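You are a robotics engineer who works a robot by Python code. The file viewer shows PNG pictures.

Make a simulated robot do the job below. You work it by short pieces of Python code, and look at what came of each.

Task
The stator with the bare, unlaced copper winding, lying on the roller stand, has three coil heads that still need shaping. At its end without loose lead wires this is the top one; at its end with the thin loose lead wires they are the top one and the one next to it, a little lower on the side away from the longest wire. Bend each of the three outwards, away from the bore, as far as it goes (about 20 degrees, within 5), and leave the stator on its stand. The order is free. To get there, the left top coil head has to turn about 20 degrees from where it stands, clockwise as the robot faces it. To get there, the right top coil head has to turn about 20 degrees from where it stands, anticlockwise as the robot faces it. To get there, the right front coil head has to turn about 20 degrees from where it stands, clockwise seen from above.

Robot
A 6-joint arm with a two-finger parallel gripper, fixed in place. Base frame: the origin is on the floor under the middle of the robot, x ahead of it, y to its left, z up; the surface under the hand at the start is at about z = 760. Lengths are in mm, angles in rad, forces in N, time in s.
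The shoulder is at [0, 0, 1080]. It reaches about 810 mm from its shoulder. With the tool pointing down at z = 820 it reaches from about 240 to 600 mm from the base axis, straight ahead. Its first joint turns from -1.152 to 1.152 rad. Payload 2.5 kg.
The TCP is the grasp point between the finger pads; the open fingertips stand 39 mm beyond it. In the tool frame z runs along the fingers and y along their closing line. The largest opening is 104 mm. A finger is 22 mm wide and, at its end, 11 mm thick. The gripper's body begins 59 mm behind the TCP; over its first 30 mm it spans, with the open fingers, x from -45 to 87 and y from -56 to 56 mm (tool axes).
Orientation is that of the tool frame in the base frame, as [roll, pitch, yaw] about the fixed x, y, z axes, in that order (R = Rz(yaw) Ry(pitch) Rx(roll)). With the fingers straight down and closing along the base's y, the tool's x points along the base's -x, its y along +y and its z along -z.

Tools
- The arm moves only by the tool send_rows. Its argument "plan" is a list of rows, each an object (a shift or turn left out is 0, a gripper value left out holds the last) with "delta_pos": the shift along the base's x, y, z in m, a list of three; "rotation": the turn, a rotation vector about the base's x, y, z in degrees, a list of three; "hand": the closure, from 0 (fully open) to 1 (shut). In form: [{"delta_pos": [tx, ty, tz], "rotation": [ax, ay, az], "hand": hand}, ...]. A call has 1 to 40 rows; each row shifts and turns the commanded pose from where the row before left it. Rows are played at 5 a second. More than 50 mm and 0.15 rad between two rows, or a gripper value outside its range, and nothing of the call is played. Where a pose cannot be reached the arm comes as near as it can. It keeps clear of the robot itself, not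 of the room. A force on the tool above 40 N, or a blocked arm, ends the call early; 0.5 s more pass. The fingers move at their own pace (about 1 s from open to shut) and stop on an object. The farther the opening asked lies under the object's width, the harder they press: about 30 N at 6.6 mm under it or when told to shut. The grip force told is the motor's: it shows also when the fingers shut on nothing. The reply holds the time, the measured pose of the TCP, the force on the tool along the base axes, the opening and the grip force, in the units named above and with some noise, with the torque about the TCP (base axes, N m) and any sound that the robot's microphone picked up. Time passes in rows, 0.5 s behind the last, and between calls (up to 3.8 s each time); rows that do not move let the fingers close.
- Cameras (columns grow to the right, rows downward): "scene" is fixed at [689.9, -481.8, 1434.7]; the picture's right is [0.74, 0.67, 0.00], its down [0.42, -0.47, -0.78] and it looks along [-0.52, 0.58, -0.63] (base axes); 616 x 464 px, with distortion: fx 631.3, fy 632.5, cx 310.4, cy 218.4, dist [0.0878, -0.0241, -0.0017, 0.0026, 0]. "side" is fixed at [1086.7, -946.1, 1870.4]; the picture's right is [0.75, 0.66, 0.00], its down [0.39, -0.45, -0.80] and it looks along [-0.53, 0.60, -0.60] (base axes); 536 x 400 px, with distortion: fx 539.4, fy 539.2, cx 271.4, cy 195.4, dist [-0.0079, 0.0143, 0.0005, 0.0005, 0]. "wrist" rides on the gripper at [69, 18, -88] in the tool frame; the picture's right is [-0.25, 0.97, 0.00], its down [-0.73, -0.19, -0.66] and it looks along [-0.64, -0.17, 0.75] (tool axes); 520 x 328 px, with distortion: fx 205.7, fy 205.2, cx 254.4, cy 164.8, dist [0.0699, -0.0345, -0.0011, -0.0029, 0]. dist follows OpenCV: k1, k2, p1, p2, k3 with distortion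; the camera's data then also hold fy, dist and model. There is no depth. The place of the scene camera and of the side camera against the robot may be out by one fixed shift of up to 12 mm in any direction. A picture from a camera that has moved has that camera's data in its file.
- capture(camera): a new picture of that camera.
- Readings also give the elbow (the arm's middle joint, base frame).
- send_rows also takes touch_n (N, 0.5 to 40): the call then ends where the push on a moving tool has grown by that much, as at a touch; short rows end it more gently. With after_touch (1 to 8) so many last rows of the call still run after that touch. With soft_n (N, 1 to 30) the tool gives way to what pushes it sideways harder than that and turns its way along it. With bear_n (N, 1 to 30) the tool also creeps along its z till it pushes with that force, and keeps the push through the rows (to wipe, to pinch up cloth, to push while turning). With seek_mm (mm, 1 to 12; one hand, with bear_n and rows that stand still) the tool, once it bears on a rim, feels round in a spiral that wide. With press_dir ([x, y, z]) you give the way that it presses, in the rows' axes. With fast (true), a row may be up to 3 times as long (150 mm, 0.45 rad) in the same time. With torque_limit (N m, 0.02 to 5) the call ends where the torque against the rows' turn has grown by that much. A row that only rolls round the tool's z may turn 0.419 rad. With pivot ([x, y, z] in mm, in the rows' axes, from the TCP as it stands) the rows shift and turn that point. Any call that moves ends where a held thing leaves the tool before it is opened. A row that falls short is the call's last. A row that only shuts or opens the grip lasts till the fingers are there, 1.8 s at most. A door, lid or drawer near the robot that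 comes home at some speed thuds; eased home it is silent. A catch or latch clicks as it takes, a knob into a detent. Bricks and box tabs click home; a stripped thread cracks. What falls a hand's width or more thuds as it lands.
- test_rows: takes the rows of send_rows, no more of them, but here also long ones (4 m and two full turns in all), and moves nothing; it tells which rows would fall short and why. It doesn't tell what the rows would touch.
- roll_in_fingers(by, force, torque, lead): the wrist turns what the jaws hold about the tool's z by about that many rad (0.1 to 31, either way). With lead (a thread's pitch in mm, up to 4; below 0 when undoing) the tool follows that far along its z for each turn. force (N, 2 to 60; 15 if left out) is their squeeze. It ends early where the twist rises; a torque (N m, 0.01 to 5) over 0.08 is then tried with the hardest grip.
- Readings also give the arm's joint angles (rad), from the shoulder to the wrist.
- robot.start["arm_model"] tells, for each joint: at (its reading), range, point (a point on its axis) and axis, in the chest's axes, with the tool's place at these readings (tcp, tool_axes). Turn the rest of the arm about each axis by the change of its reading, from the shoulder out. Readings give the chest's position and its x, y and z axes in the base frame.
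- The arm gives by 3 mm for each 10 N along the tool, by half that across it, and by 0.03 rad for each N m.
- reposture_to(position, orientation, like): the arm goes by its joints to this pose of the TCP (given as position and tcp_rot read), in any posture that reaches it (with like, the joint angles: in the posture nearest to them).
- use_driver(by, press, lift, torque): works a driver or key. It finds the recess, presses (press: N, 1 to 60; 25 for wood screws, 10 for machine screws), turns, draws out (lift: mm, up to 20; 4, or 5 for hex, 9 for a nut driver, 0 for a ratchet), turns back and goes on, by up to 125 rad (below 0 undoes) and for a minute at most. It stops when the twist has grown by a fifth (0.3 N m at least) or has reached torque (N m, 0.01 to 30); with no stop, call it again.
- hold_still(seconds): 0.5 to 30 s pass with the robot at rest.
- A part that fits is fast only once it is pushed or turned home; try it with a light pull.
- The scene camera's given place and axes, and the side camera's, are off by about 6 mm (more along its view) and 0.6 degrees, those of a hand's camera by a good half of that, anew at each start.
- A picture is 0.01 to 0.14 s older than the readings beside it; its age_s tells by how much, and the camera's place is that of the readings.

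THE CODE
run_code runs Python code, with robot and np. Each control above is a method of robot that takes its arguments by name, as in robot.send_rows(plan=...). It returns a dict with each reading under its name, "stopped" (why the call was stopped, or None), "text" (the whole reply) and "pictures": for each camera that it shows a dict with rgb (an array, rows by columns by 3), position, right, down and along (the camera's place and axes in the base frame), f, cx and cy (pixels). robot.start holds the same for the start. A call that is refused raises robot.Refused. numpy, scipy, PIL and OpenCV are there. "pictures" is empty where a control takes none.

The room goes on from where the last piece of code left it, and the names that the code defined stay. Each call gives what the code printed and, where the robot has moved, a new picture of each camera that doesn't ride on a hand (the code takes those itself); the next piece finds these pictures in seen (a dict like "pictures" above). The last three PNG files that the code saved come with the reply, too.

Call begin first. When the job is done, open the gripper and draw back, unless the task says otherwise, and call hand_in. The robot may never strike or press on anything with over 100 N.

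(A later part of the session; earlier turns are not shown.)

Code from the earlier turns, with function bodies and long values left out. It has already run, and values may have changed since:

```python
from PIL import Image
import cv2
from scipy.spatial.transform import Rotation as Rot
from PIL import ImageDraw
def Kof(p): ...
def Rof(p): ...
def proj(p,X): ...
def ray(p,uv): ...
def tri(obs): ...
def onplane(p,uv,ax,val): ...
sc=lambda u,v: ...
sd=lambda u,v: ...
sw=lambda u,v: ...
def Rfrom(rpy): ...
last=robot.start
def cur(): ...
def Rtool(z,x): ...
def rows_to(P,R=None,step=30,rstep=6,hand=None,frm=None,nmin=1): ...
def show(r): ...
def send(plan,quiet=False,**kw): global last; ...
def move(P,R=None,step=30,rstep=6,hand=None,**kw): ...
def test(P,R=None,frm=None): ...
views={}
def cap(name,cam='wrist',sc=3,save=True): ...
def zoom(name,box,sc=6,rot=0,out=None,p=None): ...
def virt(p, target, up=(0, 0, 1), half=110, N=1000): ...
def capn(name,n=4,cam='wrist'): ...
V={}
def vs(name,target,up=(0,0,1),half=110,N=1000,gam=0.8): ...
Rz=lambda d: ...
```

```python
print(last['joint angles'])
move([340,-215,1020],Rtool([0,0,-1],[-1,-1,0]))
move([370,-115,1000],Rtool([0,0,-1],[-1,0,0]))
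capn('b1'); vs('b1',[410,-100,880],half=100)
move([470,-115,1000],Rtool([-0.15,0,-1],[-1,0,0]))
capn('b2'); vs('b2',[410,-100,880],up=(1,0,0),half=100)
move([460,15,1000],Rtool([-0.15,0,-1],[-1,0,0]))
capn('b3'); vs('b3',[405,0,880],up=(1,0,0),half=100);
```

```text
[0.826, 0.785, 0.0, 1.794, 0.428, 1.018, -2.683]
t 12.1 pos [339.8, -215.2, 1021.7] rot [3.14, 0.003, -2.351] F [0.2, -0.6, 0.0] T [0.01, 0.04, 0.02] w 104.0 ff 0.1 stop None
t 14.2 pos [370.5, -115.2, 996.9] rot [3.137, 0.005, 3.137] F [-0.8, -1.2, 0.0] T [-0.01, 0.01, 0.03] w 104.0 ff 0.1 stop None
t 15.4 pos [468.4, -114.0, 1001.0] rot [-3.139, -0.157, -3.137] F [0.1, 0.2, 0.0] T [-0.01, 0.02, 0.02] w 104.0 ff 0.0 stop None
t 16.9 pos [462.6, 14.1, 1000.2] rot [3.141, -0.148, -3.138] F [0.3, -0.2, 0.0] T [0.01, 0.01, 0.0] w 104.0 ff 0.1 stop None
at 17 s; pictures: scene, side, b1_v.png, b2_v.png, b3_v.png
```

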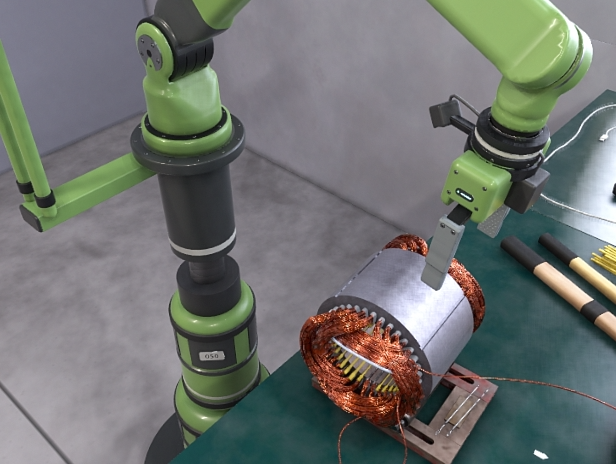

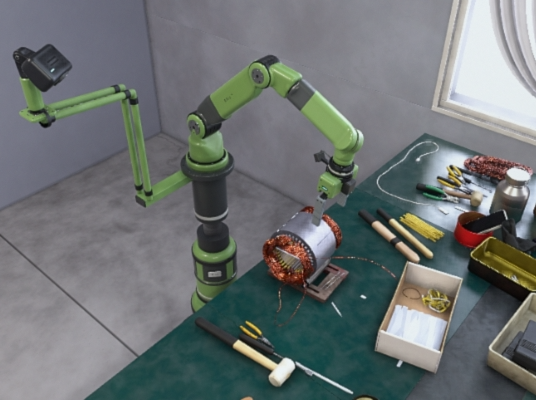

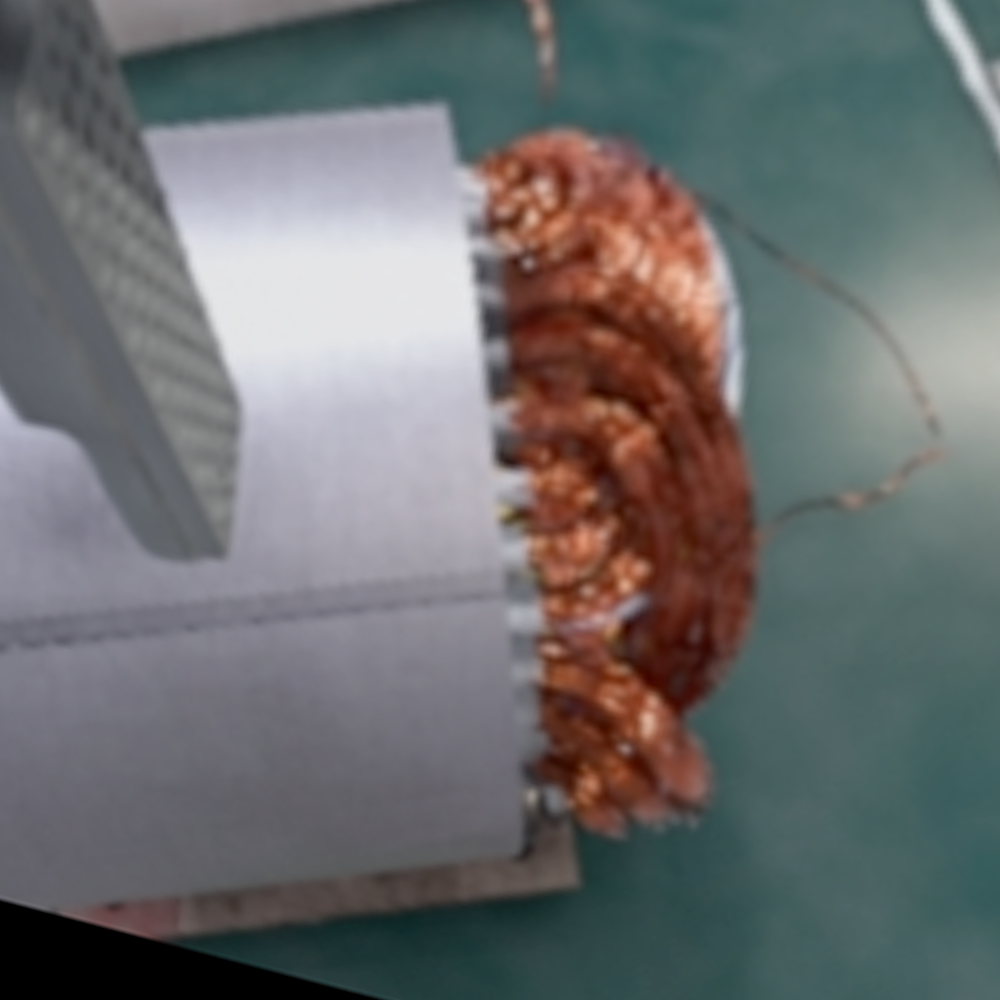

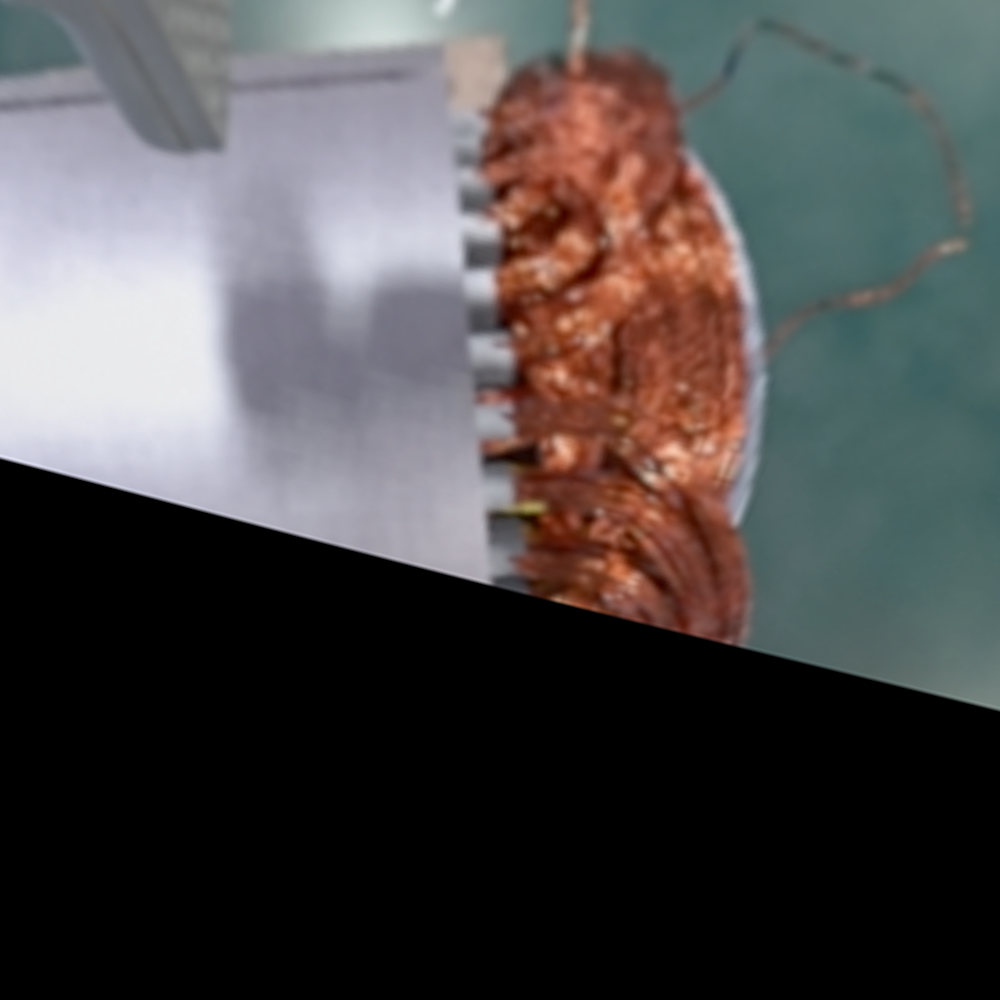

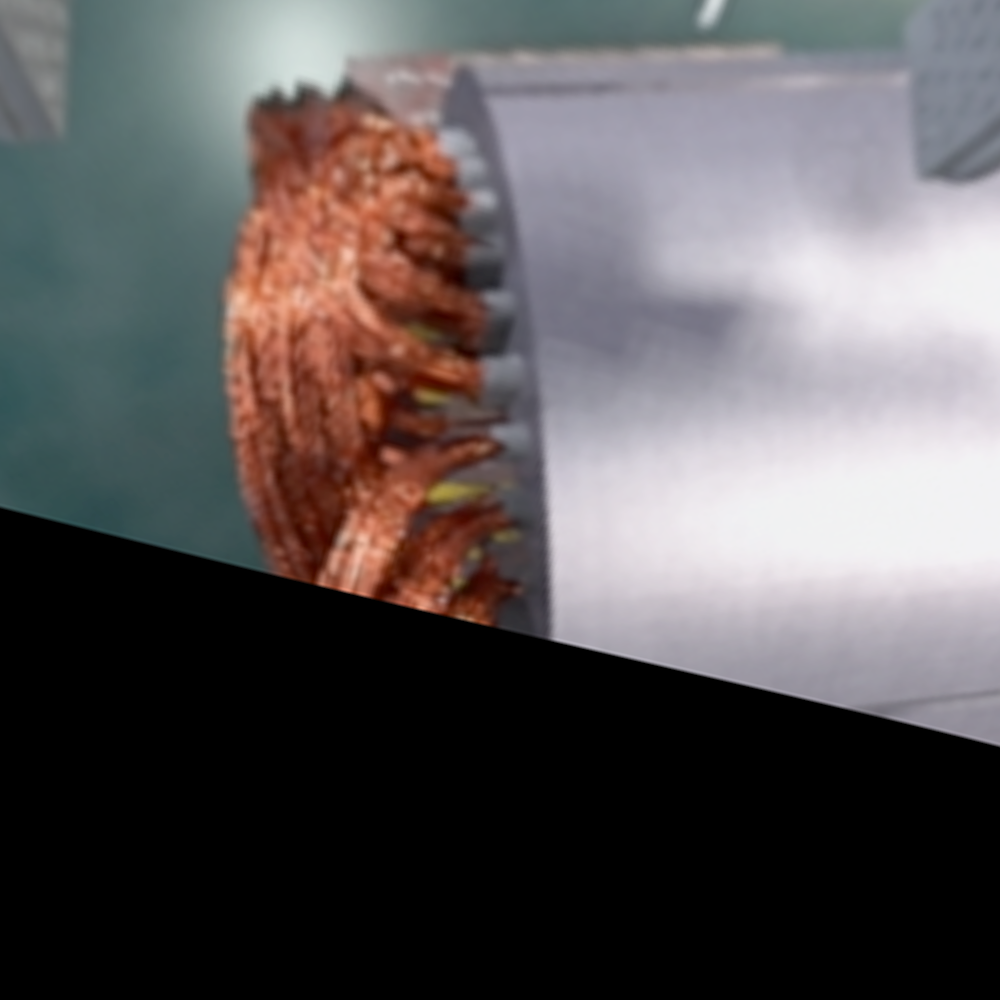

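```python
move([330,5,1000],Rtool([0.1,0,-1],[-1,0,0]))
capn('b4'); vs('b4',[405,10,880],half=100)
move([400,110,1010],Rtool([0,0,-1],[0,1,0]))
move([400,130,930],Rtool([0,-0.5,-1],[0,1,0]))
capn('c1'); vs('c1',[405,25,860])
move([410,135,885],Rtool([0,-0.72,-1],[0,1,0]))
capn('c2'); vs('c2',[405,25,860]); print(last['joint angles'])
```

```text
t 18.3 pos [330.9, 6.0, 1000.1] rot [-3.141, 0.106, 3.135] F [-0.2, 0.0, -0.1] T [-0.02, -0.01, 0.0] w 104.0 ff 0.0 stop None
t 21.7 pos [399.6, 110.1, 1009.8] rot [3.14, 0.001, 1.571] F [0.2, 0.5, 0.8] T [0.03, 0.03, 0.01] w 104.0 ff 0.1 stop None
t 23.1 pos [399.0, 128.3, 931.9] rot [3.134, 0.462, 1.568] F [-0.6, 0.3, -0.3] T [0.02, 0.01, 0.0] w 104.0 ff 0.0 stop None
t 24.0 pos [410.6, 134.6, 884.2] rot [-3.14, 0.622, 1.569] F [0.7, 0.2, -0.4] T [0.02, 0.02, 0.0] w 104.0 ff 0.0 stop None
[-0.559, 0.977, 0.0, 1.463, -0.951, 1.344, 2.114]
at 24 s; pictures: scene, side, b4_v.png, c1_v.png, c2_v.png
```

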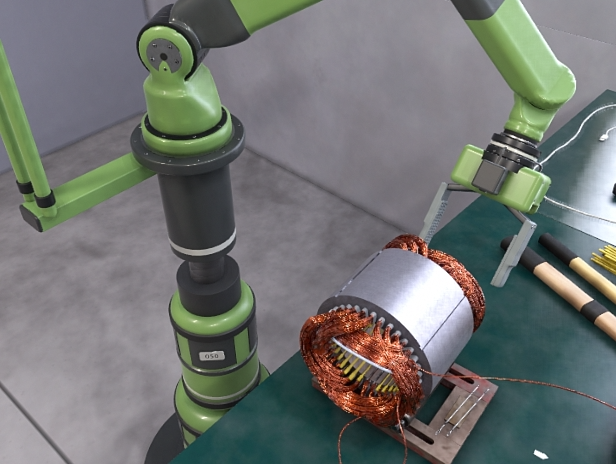

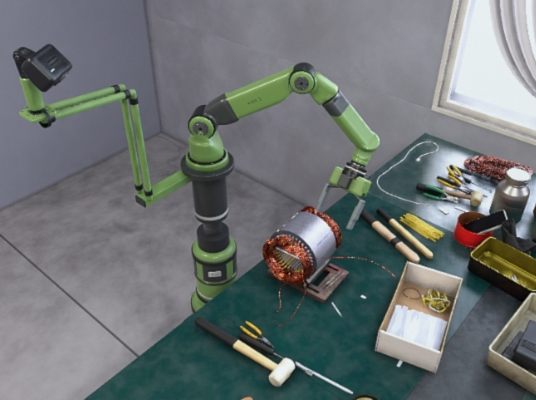

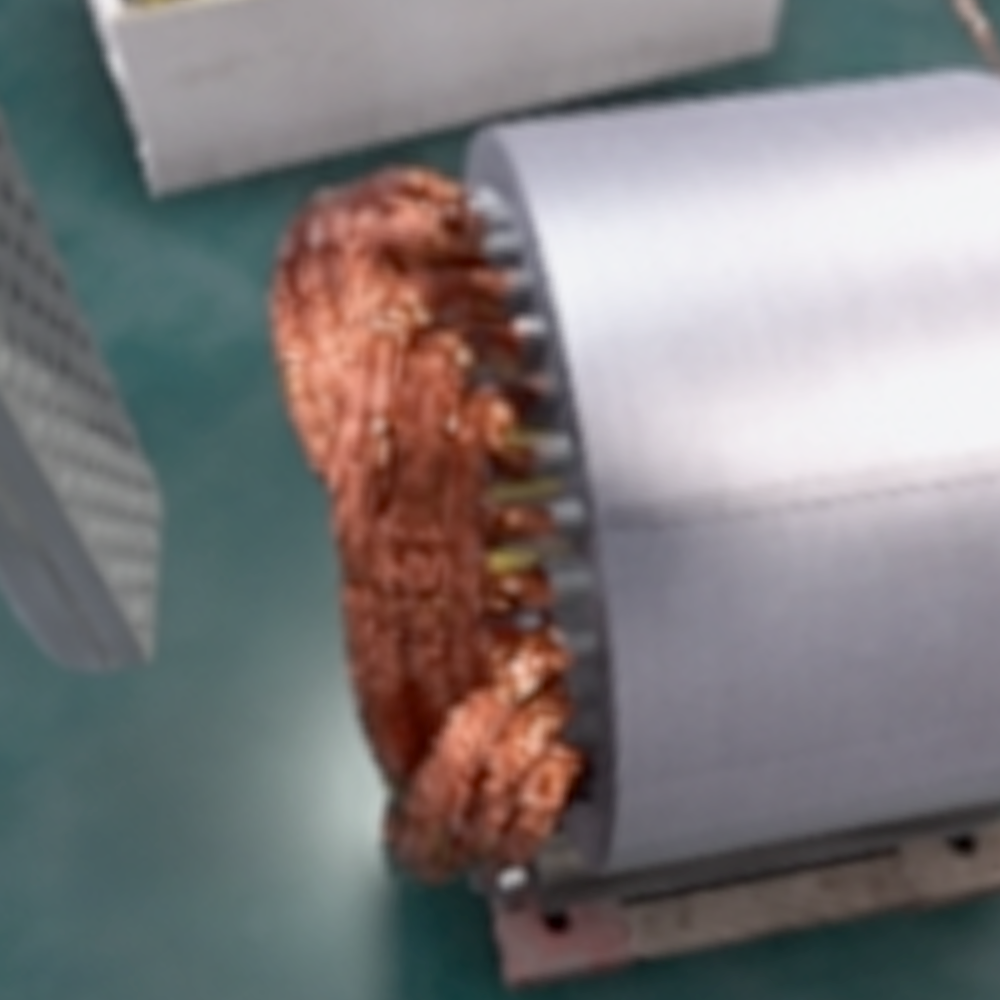

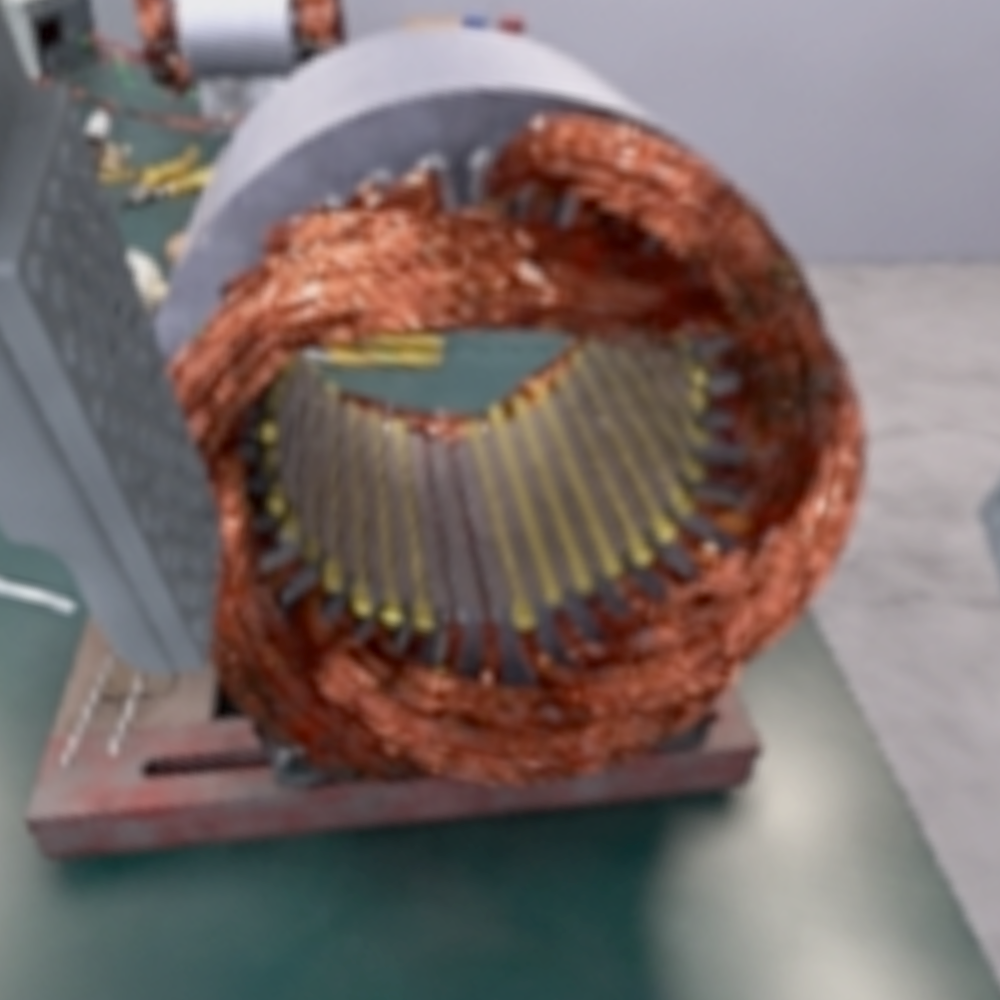

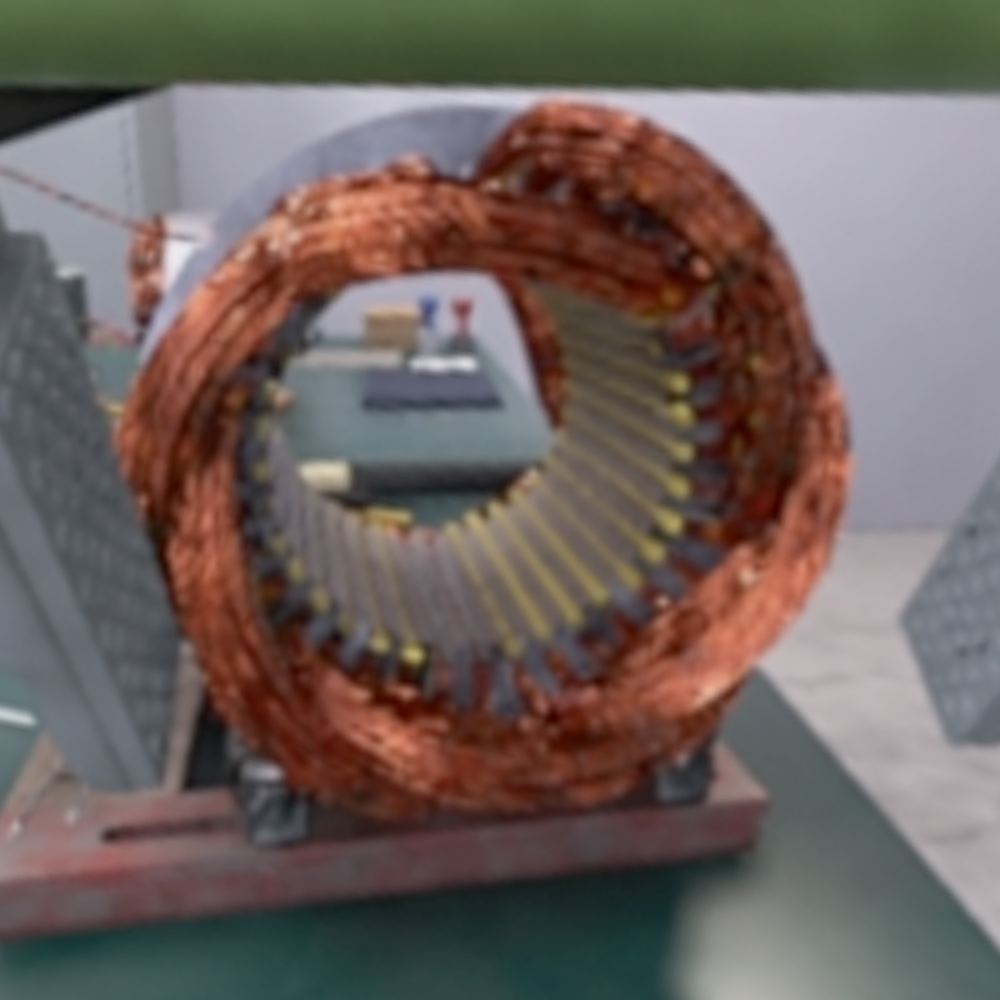

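```python
from scipy.optimize import least_squares
obs=[('a3',-1,'o',[(540,92),(400,130),(310,210),(240,320),(700,125)]),
('a5',-1,'o',[(570,105),(430,135),(330,212),(265,315),(700,135)]),
('a7',-1,'o',[(500,98),(380,135),(255,265),(200,450),(220,600),(590,130)]),
('b1',-1,'o',[(447,103),(470,260),(500,500),(525,850)]),
('b2',-1,'o',[(443,50),(465,280),(490,580)]),
('c1',1,'o',[(480,90),(350,120),(240,210),(165,320),(600,105)]),
('c2',1,'o',[(480,105),(350,128),(250,195),(160,310)]),
('b3',1,'o',[(470,70),(510,200),(540,420),(552,630)]),
('b4',1,'o',[(490,128),(540,230),(590,450),(615,700),(610,850)]),
('a4',-1,'i',[(560,640),(680,575),(728,450),(715,330),(430,612),(380,570)]),
('a5',-1,'i',[(570,630),(700,565),(762,460),(750,330),(430,600)]),
('c2',1,'i',[(460,650),(590,605),(665,510),(675,400),(330,590),(270,470)]),
('c1',1,'i',[(470,622),(600,585),(690,480),(330,570),(275,460)])]
th=np.linspace(0,2*np.pi,1441)
def frame(x):
    a=np.radians(x[3]); return np.array(x[:3]),np.array([np.cos(a),np.sin(a),0]),np.array([-np.sin(a),np.cos(a),0]),np.array([0,0,1.])
def circ(x,s,r):
    C,ex,ey,ez=frame(x); return C+s*ey+r*(np.outer(np.cos(th),ex)+np.outer(np.sin(th),ez))
def res(x):
    o=[]
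    for n,s,k,pts in obs:
        uv=proj(V[n],circ(x,s*x[4],x[5] if k=='o' else x[6]))
        for q in pts:
            d=np.linalg.norm(uv-q,axis=1); i=min(max(d.argmin(),1),len(th)-2)
            t=uv[i+1]-uv[i-1]; t/=np.linalg.norm(t); e=q-uv[i]
            o.append(t[0]*e[1]-t[1]*e[0])
    return np.array(o)
f=least_squares(res,[415,-45,860,5,50,85,50],loss='soft_l1',f_scale=4,diff_step=1e-4)
X=f.x; np.set_printoptions(precision=2,suppress=True); print(X,np.std(res(X))); print(res(X).round(0))
C,ex,ey,ez=frame(X)
def W(a,b,c): return C+a*ex+b*ey+c*ez
def L(P): d=np.array(P)-C; return np.array([d@ex,d@ey,d@ez])
def overlay(n,extra=[],out=None,q=None):
    q=q or V[n]
    im=Image.fromarray((255*(q['rgb']/255.)**.8).astype(np.uint8)); d=ImageDraw.Draw(im)
    for s in(-1,1):
        for r_ in X[5:7]:
            d.line([tuple(u) for u in proj(q,circ(X,s*X[4],r_))],fill=(0,255,255) if s<0 else (255,255,0))
    for e in extra: d.line([tuple(u) for u in proj(q,e)],fill=(0,255,0),width=2)
    im.save(out or n+'_o.png')
for n in('a7','c2','a6'): overlay(n)
```

```text
[416.37 -46.21 869.21   5.5   49.65  73.13  51.69] 11.909362092411172
[ -3.  -5. -15. -13.   4.  -0.  -7. -16. -17.   8.   5.  -2.   3.   7.
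  11.   7. -15.   1.   1. -17.   0.   3.  -1.   2.  10.  25.  16.  -9.
 -10.  -3.   5.  -2. -28.  -6.  -1.   1. -17.  -4.  -1.   5.   0.  -5.
   3.  -2.   6. -17. -18.  -4.   1.   8.   8. -10.  -6. -10. -13.  -7.
  15.  29. -20. -28. -28.  -0.  28.]
at 24 s; pictures: a7_o.png, c2_o.png, a6_o.png
```

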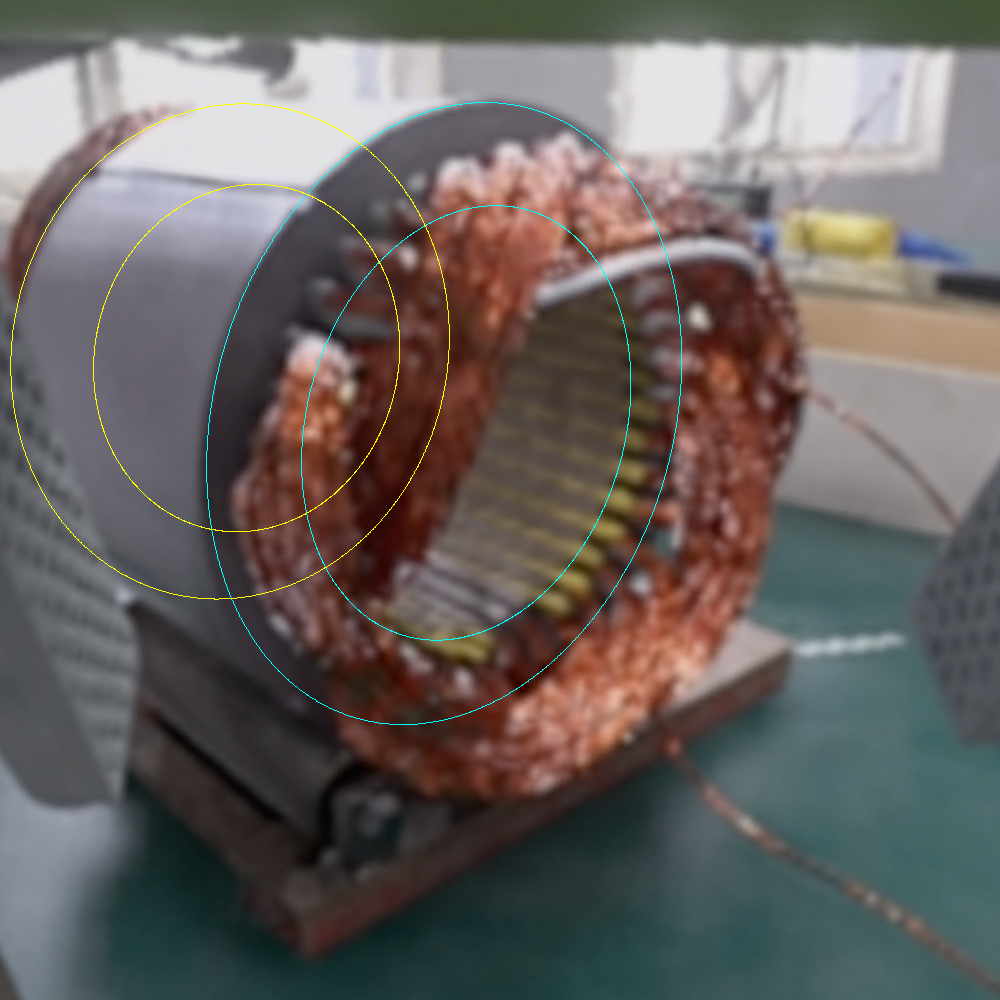

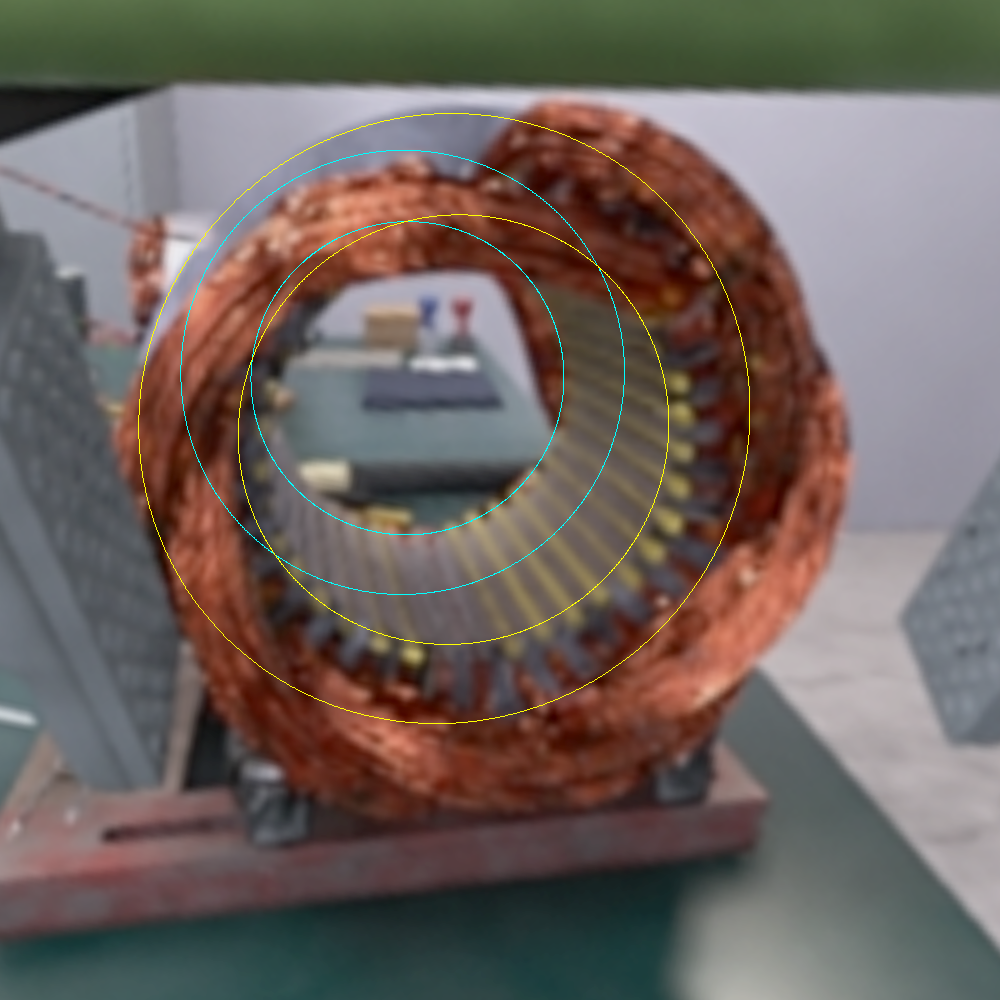

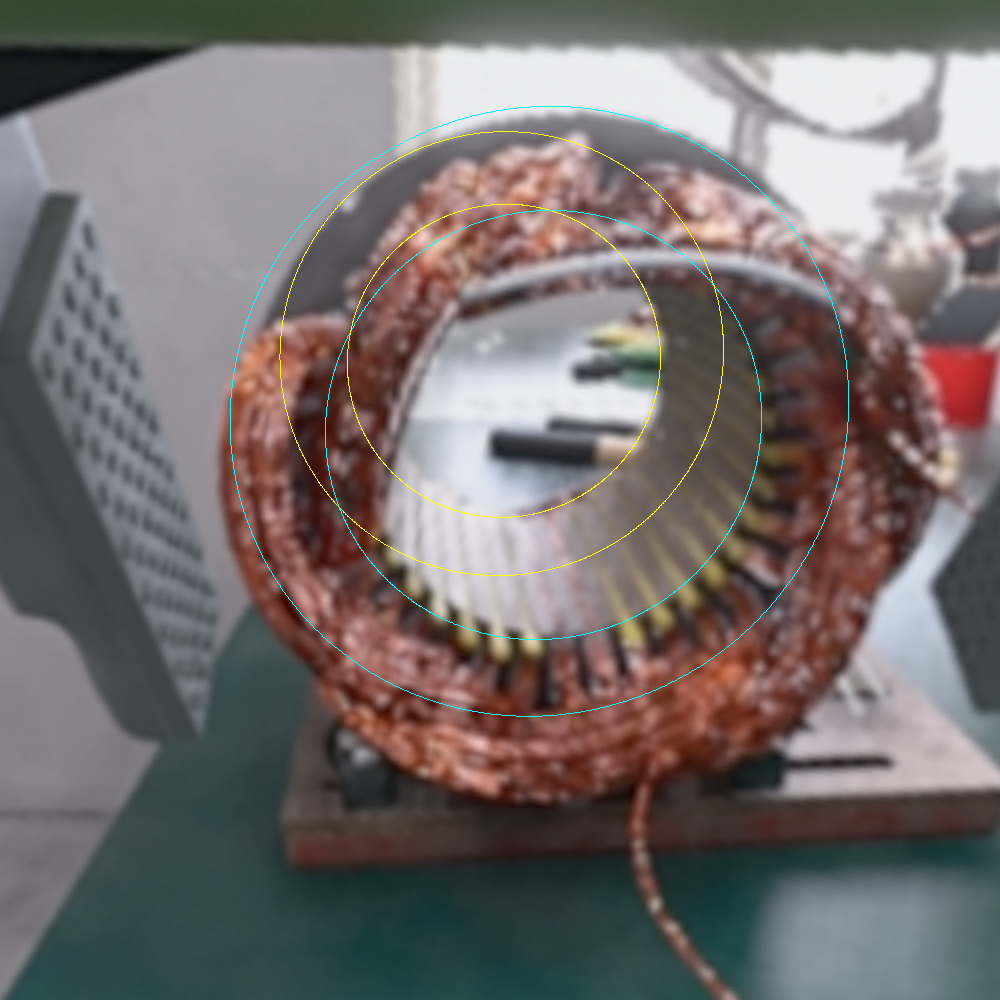

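```python
pts={'nrb':{'a3':(293,840),'a4':(275,903),'a5':(293,866),'a6':(293,868),'a7':(313,958)},
'nrt':{'a3':(285,805),'a4':(265,850),'a5':(282,823),'a6':(283,825),'a7':(300,920),'b1':(580,885)},
'frt':{'a3':(942,692),'a4':(962,765),'a7':(795,642),'b2':(503,38)},
'frb':{'a3':(935,732),'a4':(955,808),'a7':(785,685)},
'nlt':{'c1':(762,748),'c2':(768,798),'b4':(505,982)},
'flt':{'c1':(27,822),'b3':(348,60)},
'seam':{'a3':(318,203),'a5':(347,197),'a6':(348,203),'a7':(310,200),'b1':(508,585)}}
for k,o in pts.items():
    P,e=tri([(V[n],uv) for n,uv in o.items()]); print(k,P,L(P),np.round(e,1))
def corr(n,q,c):
    Rc=Rof(views[n]); dR=Rot.from_rotvec(Rc.T@np.radians(c[3:6])).as_matrix()
    q=dict(q); q['position']=q['position']+Rc.T@c[:3]
    for k in('right','down','along'): q[k]=dR@q[k]
    return q
def res2(z):
    x=z[:7];c=z[7:13];o=[];VV={n:corr(n,V[n],c) for n in V}
    for n,s,k,pp in obs:
        uv=proj(VV[n],circ(x,s*x[4],x[5] if k=='o' else x[6]))
        for q in pp:
            d=np.linalg.norm(uv-q,axis=1); i=min(max(d.argmin(),1),len(th)-2)
            t=uv[i+1]-uv[i-1]; t/=np.linalg.norm(t); e=q-uv[i]
            o.append((t[0]*e[1]-t[1]*e[0])*(1 if k=='o' else .3))
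    for j,(k,ob) in enumerate(pts.items()):
        for n,uv in ob.items(): o+=list(proj(VV[n],z[13+3*j:16+3*j])[0]-uv)
    o+=list(c[:3]/3*4)+list(c[3:]/.35*4)
    return np.array(o)
z0=np.r_[X,np.zeros(6),np.concatenate([tri([(V[n],uv) for n,uv in o.items()])[0] for o in pts.values()])]
g=least_squares(res2,z0,loss='soft_l1',f_scale=5)
print(g.x[:7],g.x[7:13]); print(g.x[13:].reshape(-1,3)); print(res2(g.x).round(0))
```

```text
nrb [ 357.57 -114.19  764.16] [ -65.04  -62.03 -105.06] [1.3 1.2 0.9 1.  1.1]
nrt [ 355.41 -117.01  778.57] [-67.46 -64.63 -90.64] [0.8 2.  1.7 2.1 1.9 3.4]
frt [ 539.01 -101.83  780.8 ] [116.75 -67.13 -88.41] [1.2 0.8 0.7 1.6]
frb [540.65 -98.44 764.14] [ 118.7   -63.91 -105.07] [0.5 1.2 1.5]
nlt [337.37  17.68 779.22] [-72.51  71.17 -90.  ] [2.7 1.5 4.3]
flt [528.74  28.18 772.03] [118.99  63.27 -97.18] [3.5 3.5]
seam [375.7  -99.68 922.88] [-45.61 -49.33  53.67] [0.9 1.8 1.4 1.6 2.9]
[416.67 -40.94 863.65   4.93  49.44  77.82  49.84] [ 4.73 -2.52 -3.22  0.06 -0.04 -0.18]
[[ 352.07 -114.07  760.78]
 [ 350.15 -113.8   772.96]
 [ 538.94  -97.26  775.4 ]
 [ 539.33  -95.74  759.73]
 [ 339.57   19.93  776.2 ]
 [ 529.19   33.83  772.74]
 [ 370.62  -95.    921.52]]
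[ -7.  -1.  -8.  -4. -10.   0.   1.  -3.  -4.  -1.   4.   1.   4.   4.
   3.   1.  -3.   2.  -1.  -5.  -2.  -0.  -0.  -0.   1.  15.   9.  -1.
  -5.  -6.  -1.  -7.   1.   1.  -0.  -2.  -5.  -1.  -2.   2.   3.  -1.
  -1.  -1.   4.  -1.   1.  -0.  -1.   1.   3.   2.   2.   3.   2.   1.
   3.   1.  -2.  -2.  -2.  -1.   1.   5.  -2.   3.   4.  -3.  -2.  -3.
  -3.  -0.   2.   1.  -1.   2.  11.  -2.  -1.  -3.  -2.   2.  -1.  -1.
   0.   3.  -1.   1.  -0.  -1.   1.  -1.   4.  -2.  -3.   1.   5.   2.
  -2.  -0.  -1.   5.   2.   1.  -3.  -1.  -0.   0.   1.   5. -10.  -2.
   2.   1.  -2.  -4.   8.   2.  -0.   6.  -3.  -4.   1.  -1.  -2.]
at 24 s; pictures: none, as the robot has not moved
```

```python
cc=g.x[7:13].copy(); X=g.x[:7].copy(); C,ex,ey,ez=frame(X)
p=capn('tmp'); P0,R0=cur()
im=Image.fromarray(p['rgb']).resize((1560,984),Image.BICUBIC); d=ImageDraw.Draw(im)
for q,col in((p,(255,0,0)),(corr('tmp',p,cc),(0,255,0))):
    for s in(-1,1):
        loop=np.array([[-11,s*52,-20],[-11,s*52,39],[11,s*52,39],[11,s*52,-20],[11,s*52,39],[11,s*63,39],[11,s*63,0]])
        uv=(proj(q,P0+loop@R0.T)+.5)*3
        d.line([tuple(u) for u in uv],fill=col)
im.save('fing.png')
print((np.array(p['position'])-P0)@R0)
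```

```text
[ 68.9   17.37 -88.31]
at 24 s; pictures: fing.png
```

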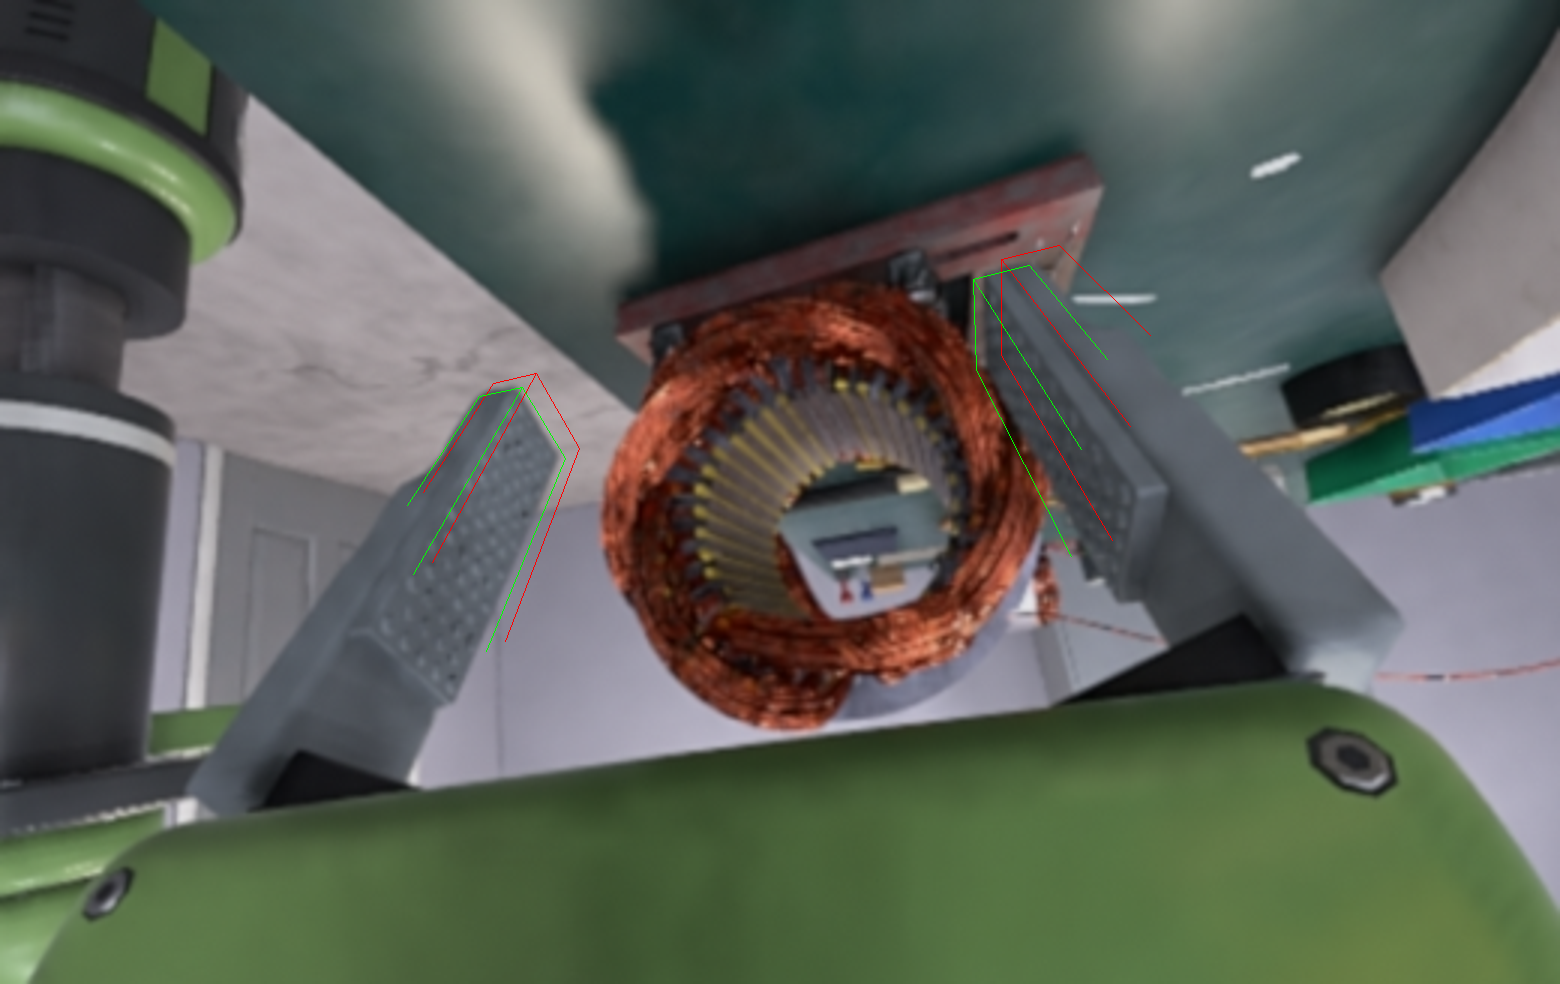

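```python
def cv_(n): return corr(n,views[n],cc) if np.array(views[n]['rgb']).shape[1]==520 else views[n]
def rect(n,o,u,v,ur,vr,s=5,grid=10,gam=.8,lab=True):
    # plane in local coords: o + U*u + V*v ; picture right = U, up = V
    p=cv_(n); U=np.arange(ur[0],ur[1],np.sign(ur[1]-ur[0])/s); Vv=np.arange(vr[1],vr[0],-1/s)
    UU,VV=np.meshgrid(U,Vv); Lc=np.array(o,float)+UU[...,None]*np.array(u,float)+VV[...,None]*np.array(v,float)
    Pw=C+Lc@np.array([ex,ey,ez]); uv=proj(p,Pw.reshape(-1,3)).reshape(UU.shape+(2,)).astype(np.float32)
    im=cv2.remap(p['rgb'],uv[...,0],uv[...,1],cv2.INTER_CUBIC); im=Image.fromarray((255*(im/255.)**gam).astype(np.uint8))
    d=ImageDraw.Draw(im,'RGBA')
    if grid:
        for a in range(int(np.ceil(min(ur)/grid))*grid,int(max(ur)),grid):
            x=abs(a-ur[0])*s; d.line([(x,0),(x,im.height)],fill=(0,255,255,130 if a==0 else 55)); d.text((x+2,2),str(a),fill=(255,255,0))
        for a in range(int(np.ceil(vr[0]/grid))*grid,int(vr[1]),grid):
            y=(vr[1]-a)*s; d.line([(0,y),(im.width,y)],fill=(0,255,255,130 if a==0 else 55)); d.text((2,y+1),str(a),fill=(255,255,0))
    d.text((im.width-60,im.height-14),n,fill=(255,255,255))
    return im
def hcat(ims,out):
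    im=Image.new('RGB',(sum(i.width for i in ims),max(i.height for i in ims))); x=0
    for i in ims: im.paste(i,(x,0)); x+=i.width
    im.save(out)
hcat([rect(n,(0,92,0),(1,0,0),(0,0,1),(85,-85),(-80,85)) for n in('c1','c2')],'r1.png')
hcat([rect(n,(0,-95,0),(1,0,0),(0,0,1),(-85,85),(-80,85)) for n in('a3','a6')],'r2.png')
hcat([rect('b3',(0,0,40),(0,1,0),(1,0,0),(120,30),(-80,80)),rect('b4',(0,0,40),(0,1,0),(1,0,0),(120,30),(-80,80)),rect('b2',(0,0,40),(0,1,0),(1,0,0),(-30,-120),(-80,80)),rect('b1',(0,0,0),(0,1,0),(.8,0,.6),(-30,-120),(-80,80))],'r3.png')
for n in ('b1','b2','b3','b4','c1','c2','a3','a6','a7'): print(n,L(cv_(n)['position']))
```

```text
b1 [-121.41  -39.87  221.23]
b2 [ -8.28 -49.14 236.82]
b3 [ -5.17  79.97 234.91]
b4 [-159.77   86.3   216.74]
c1 [ 28.19 272.89 114.37]
c2 [ 41.72 283.03  51.2 ]
a3 [ -64.92 -272.45  103.44]
a6 [ -36.24 -287.97   60.75]
a7 [-173.4  -240.76   76.83]
at 24 s; pictures: r1.png, r2.png, r3.png
```

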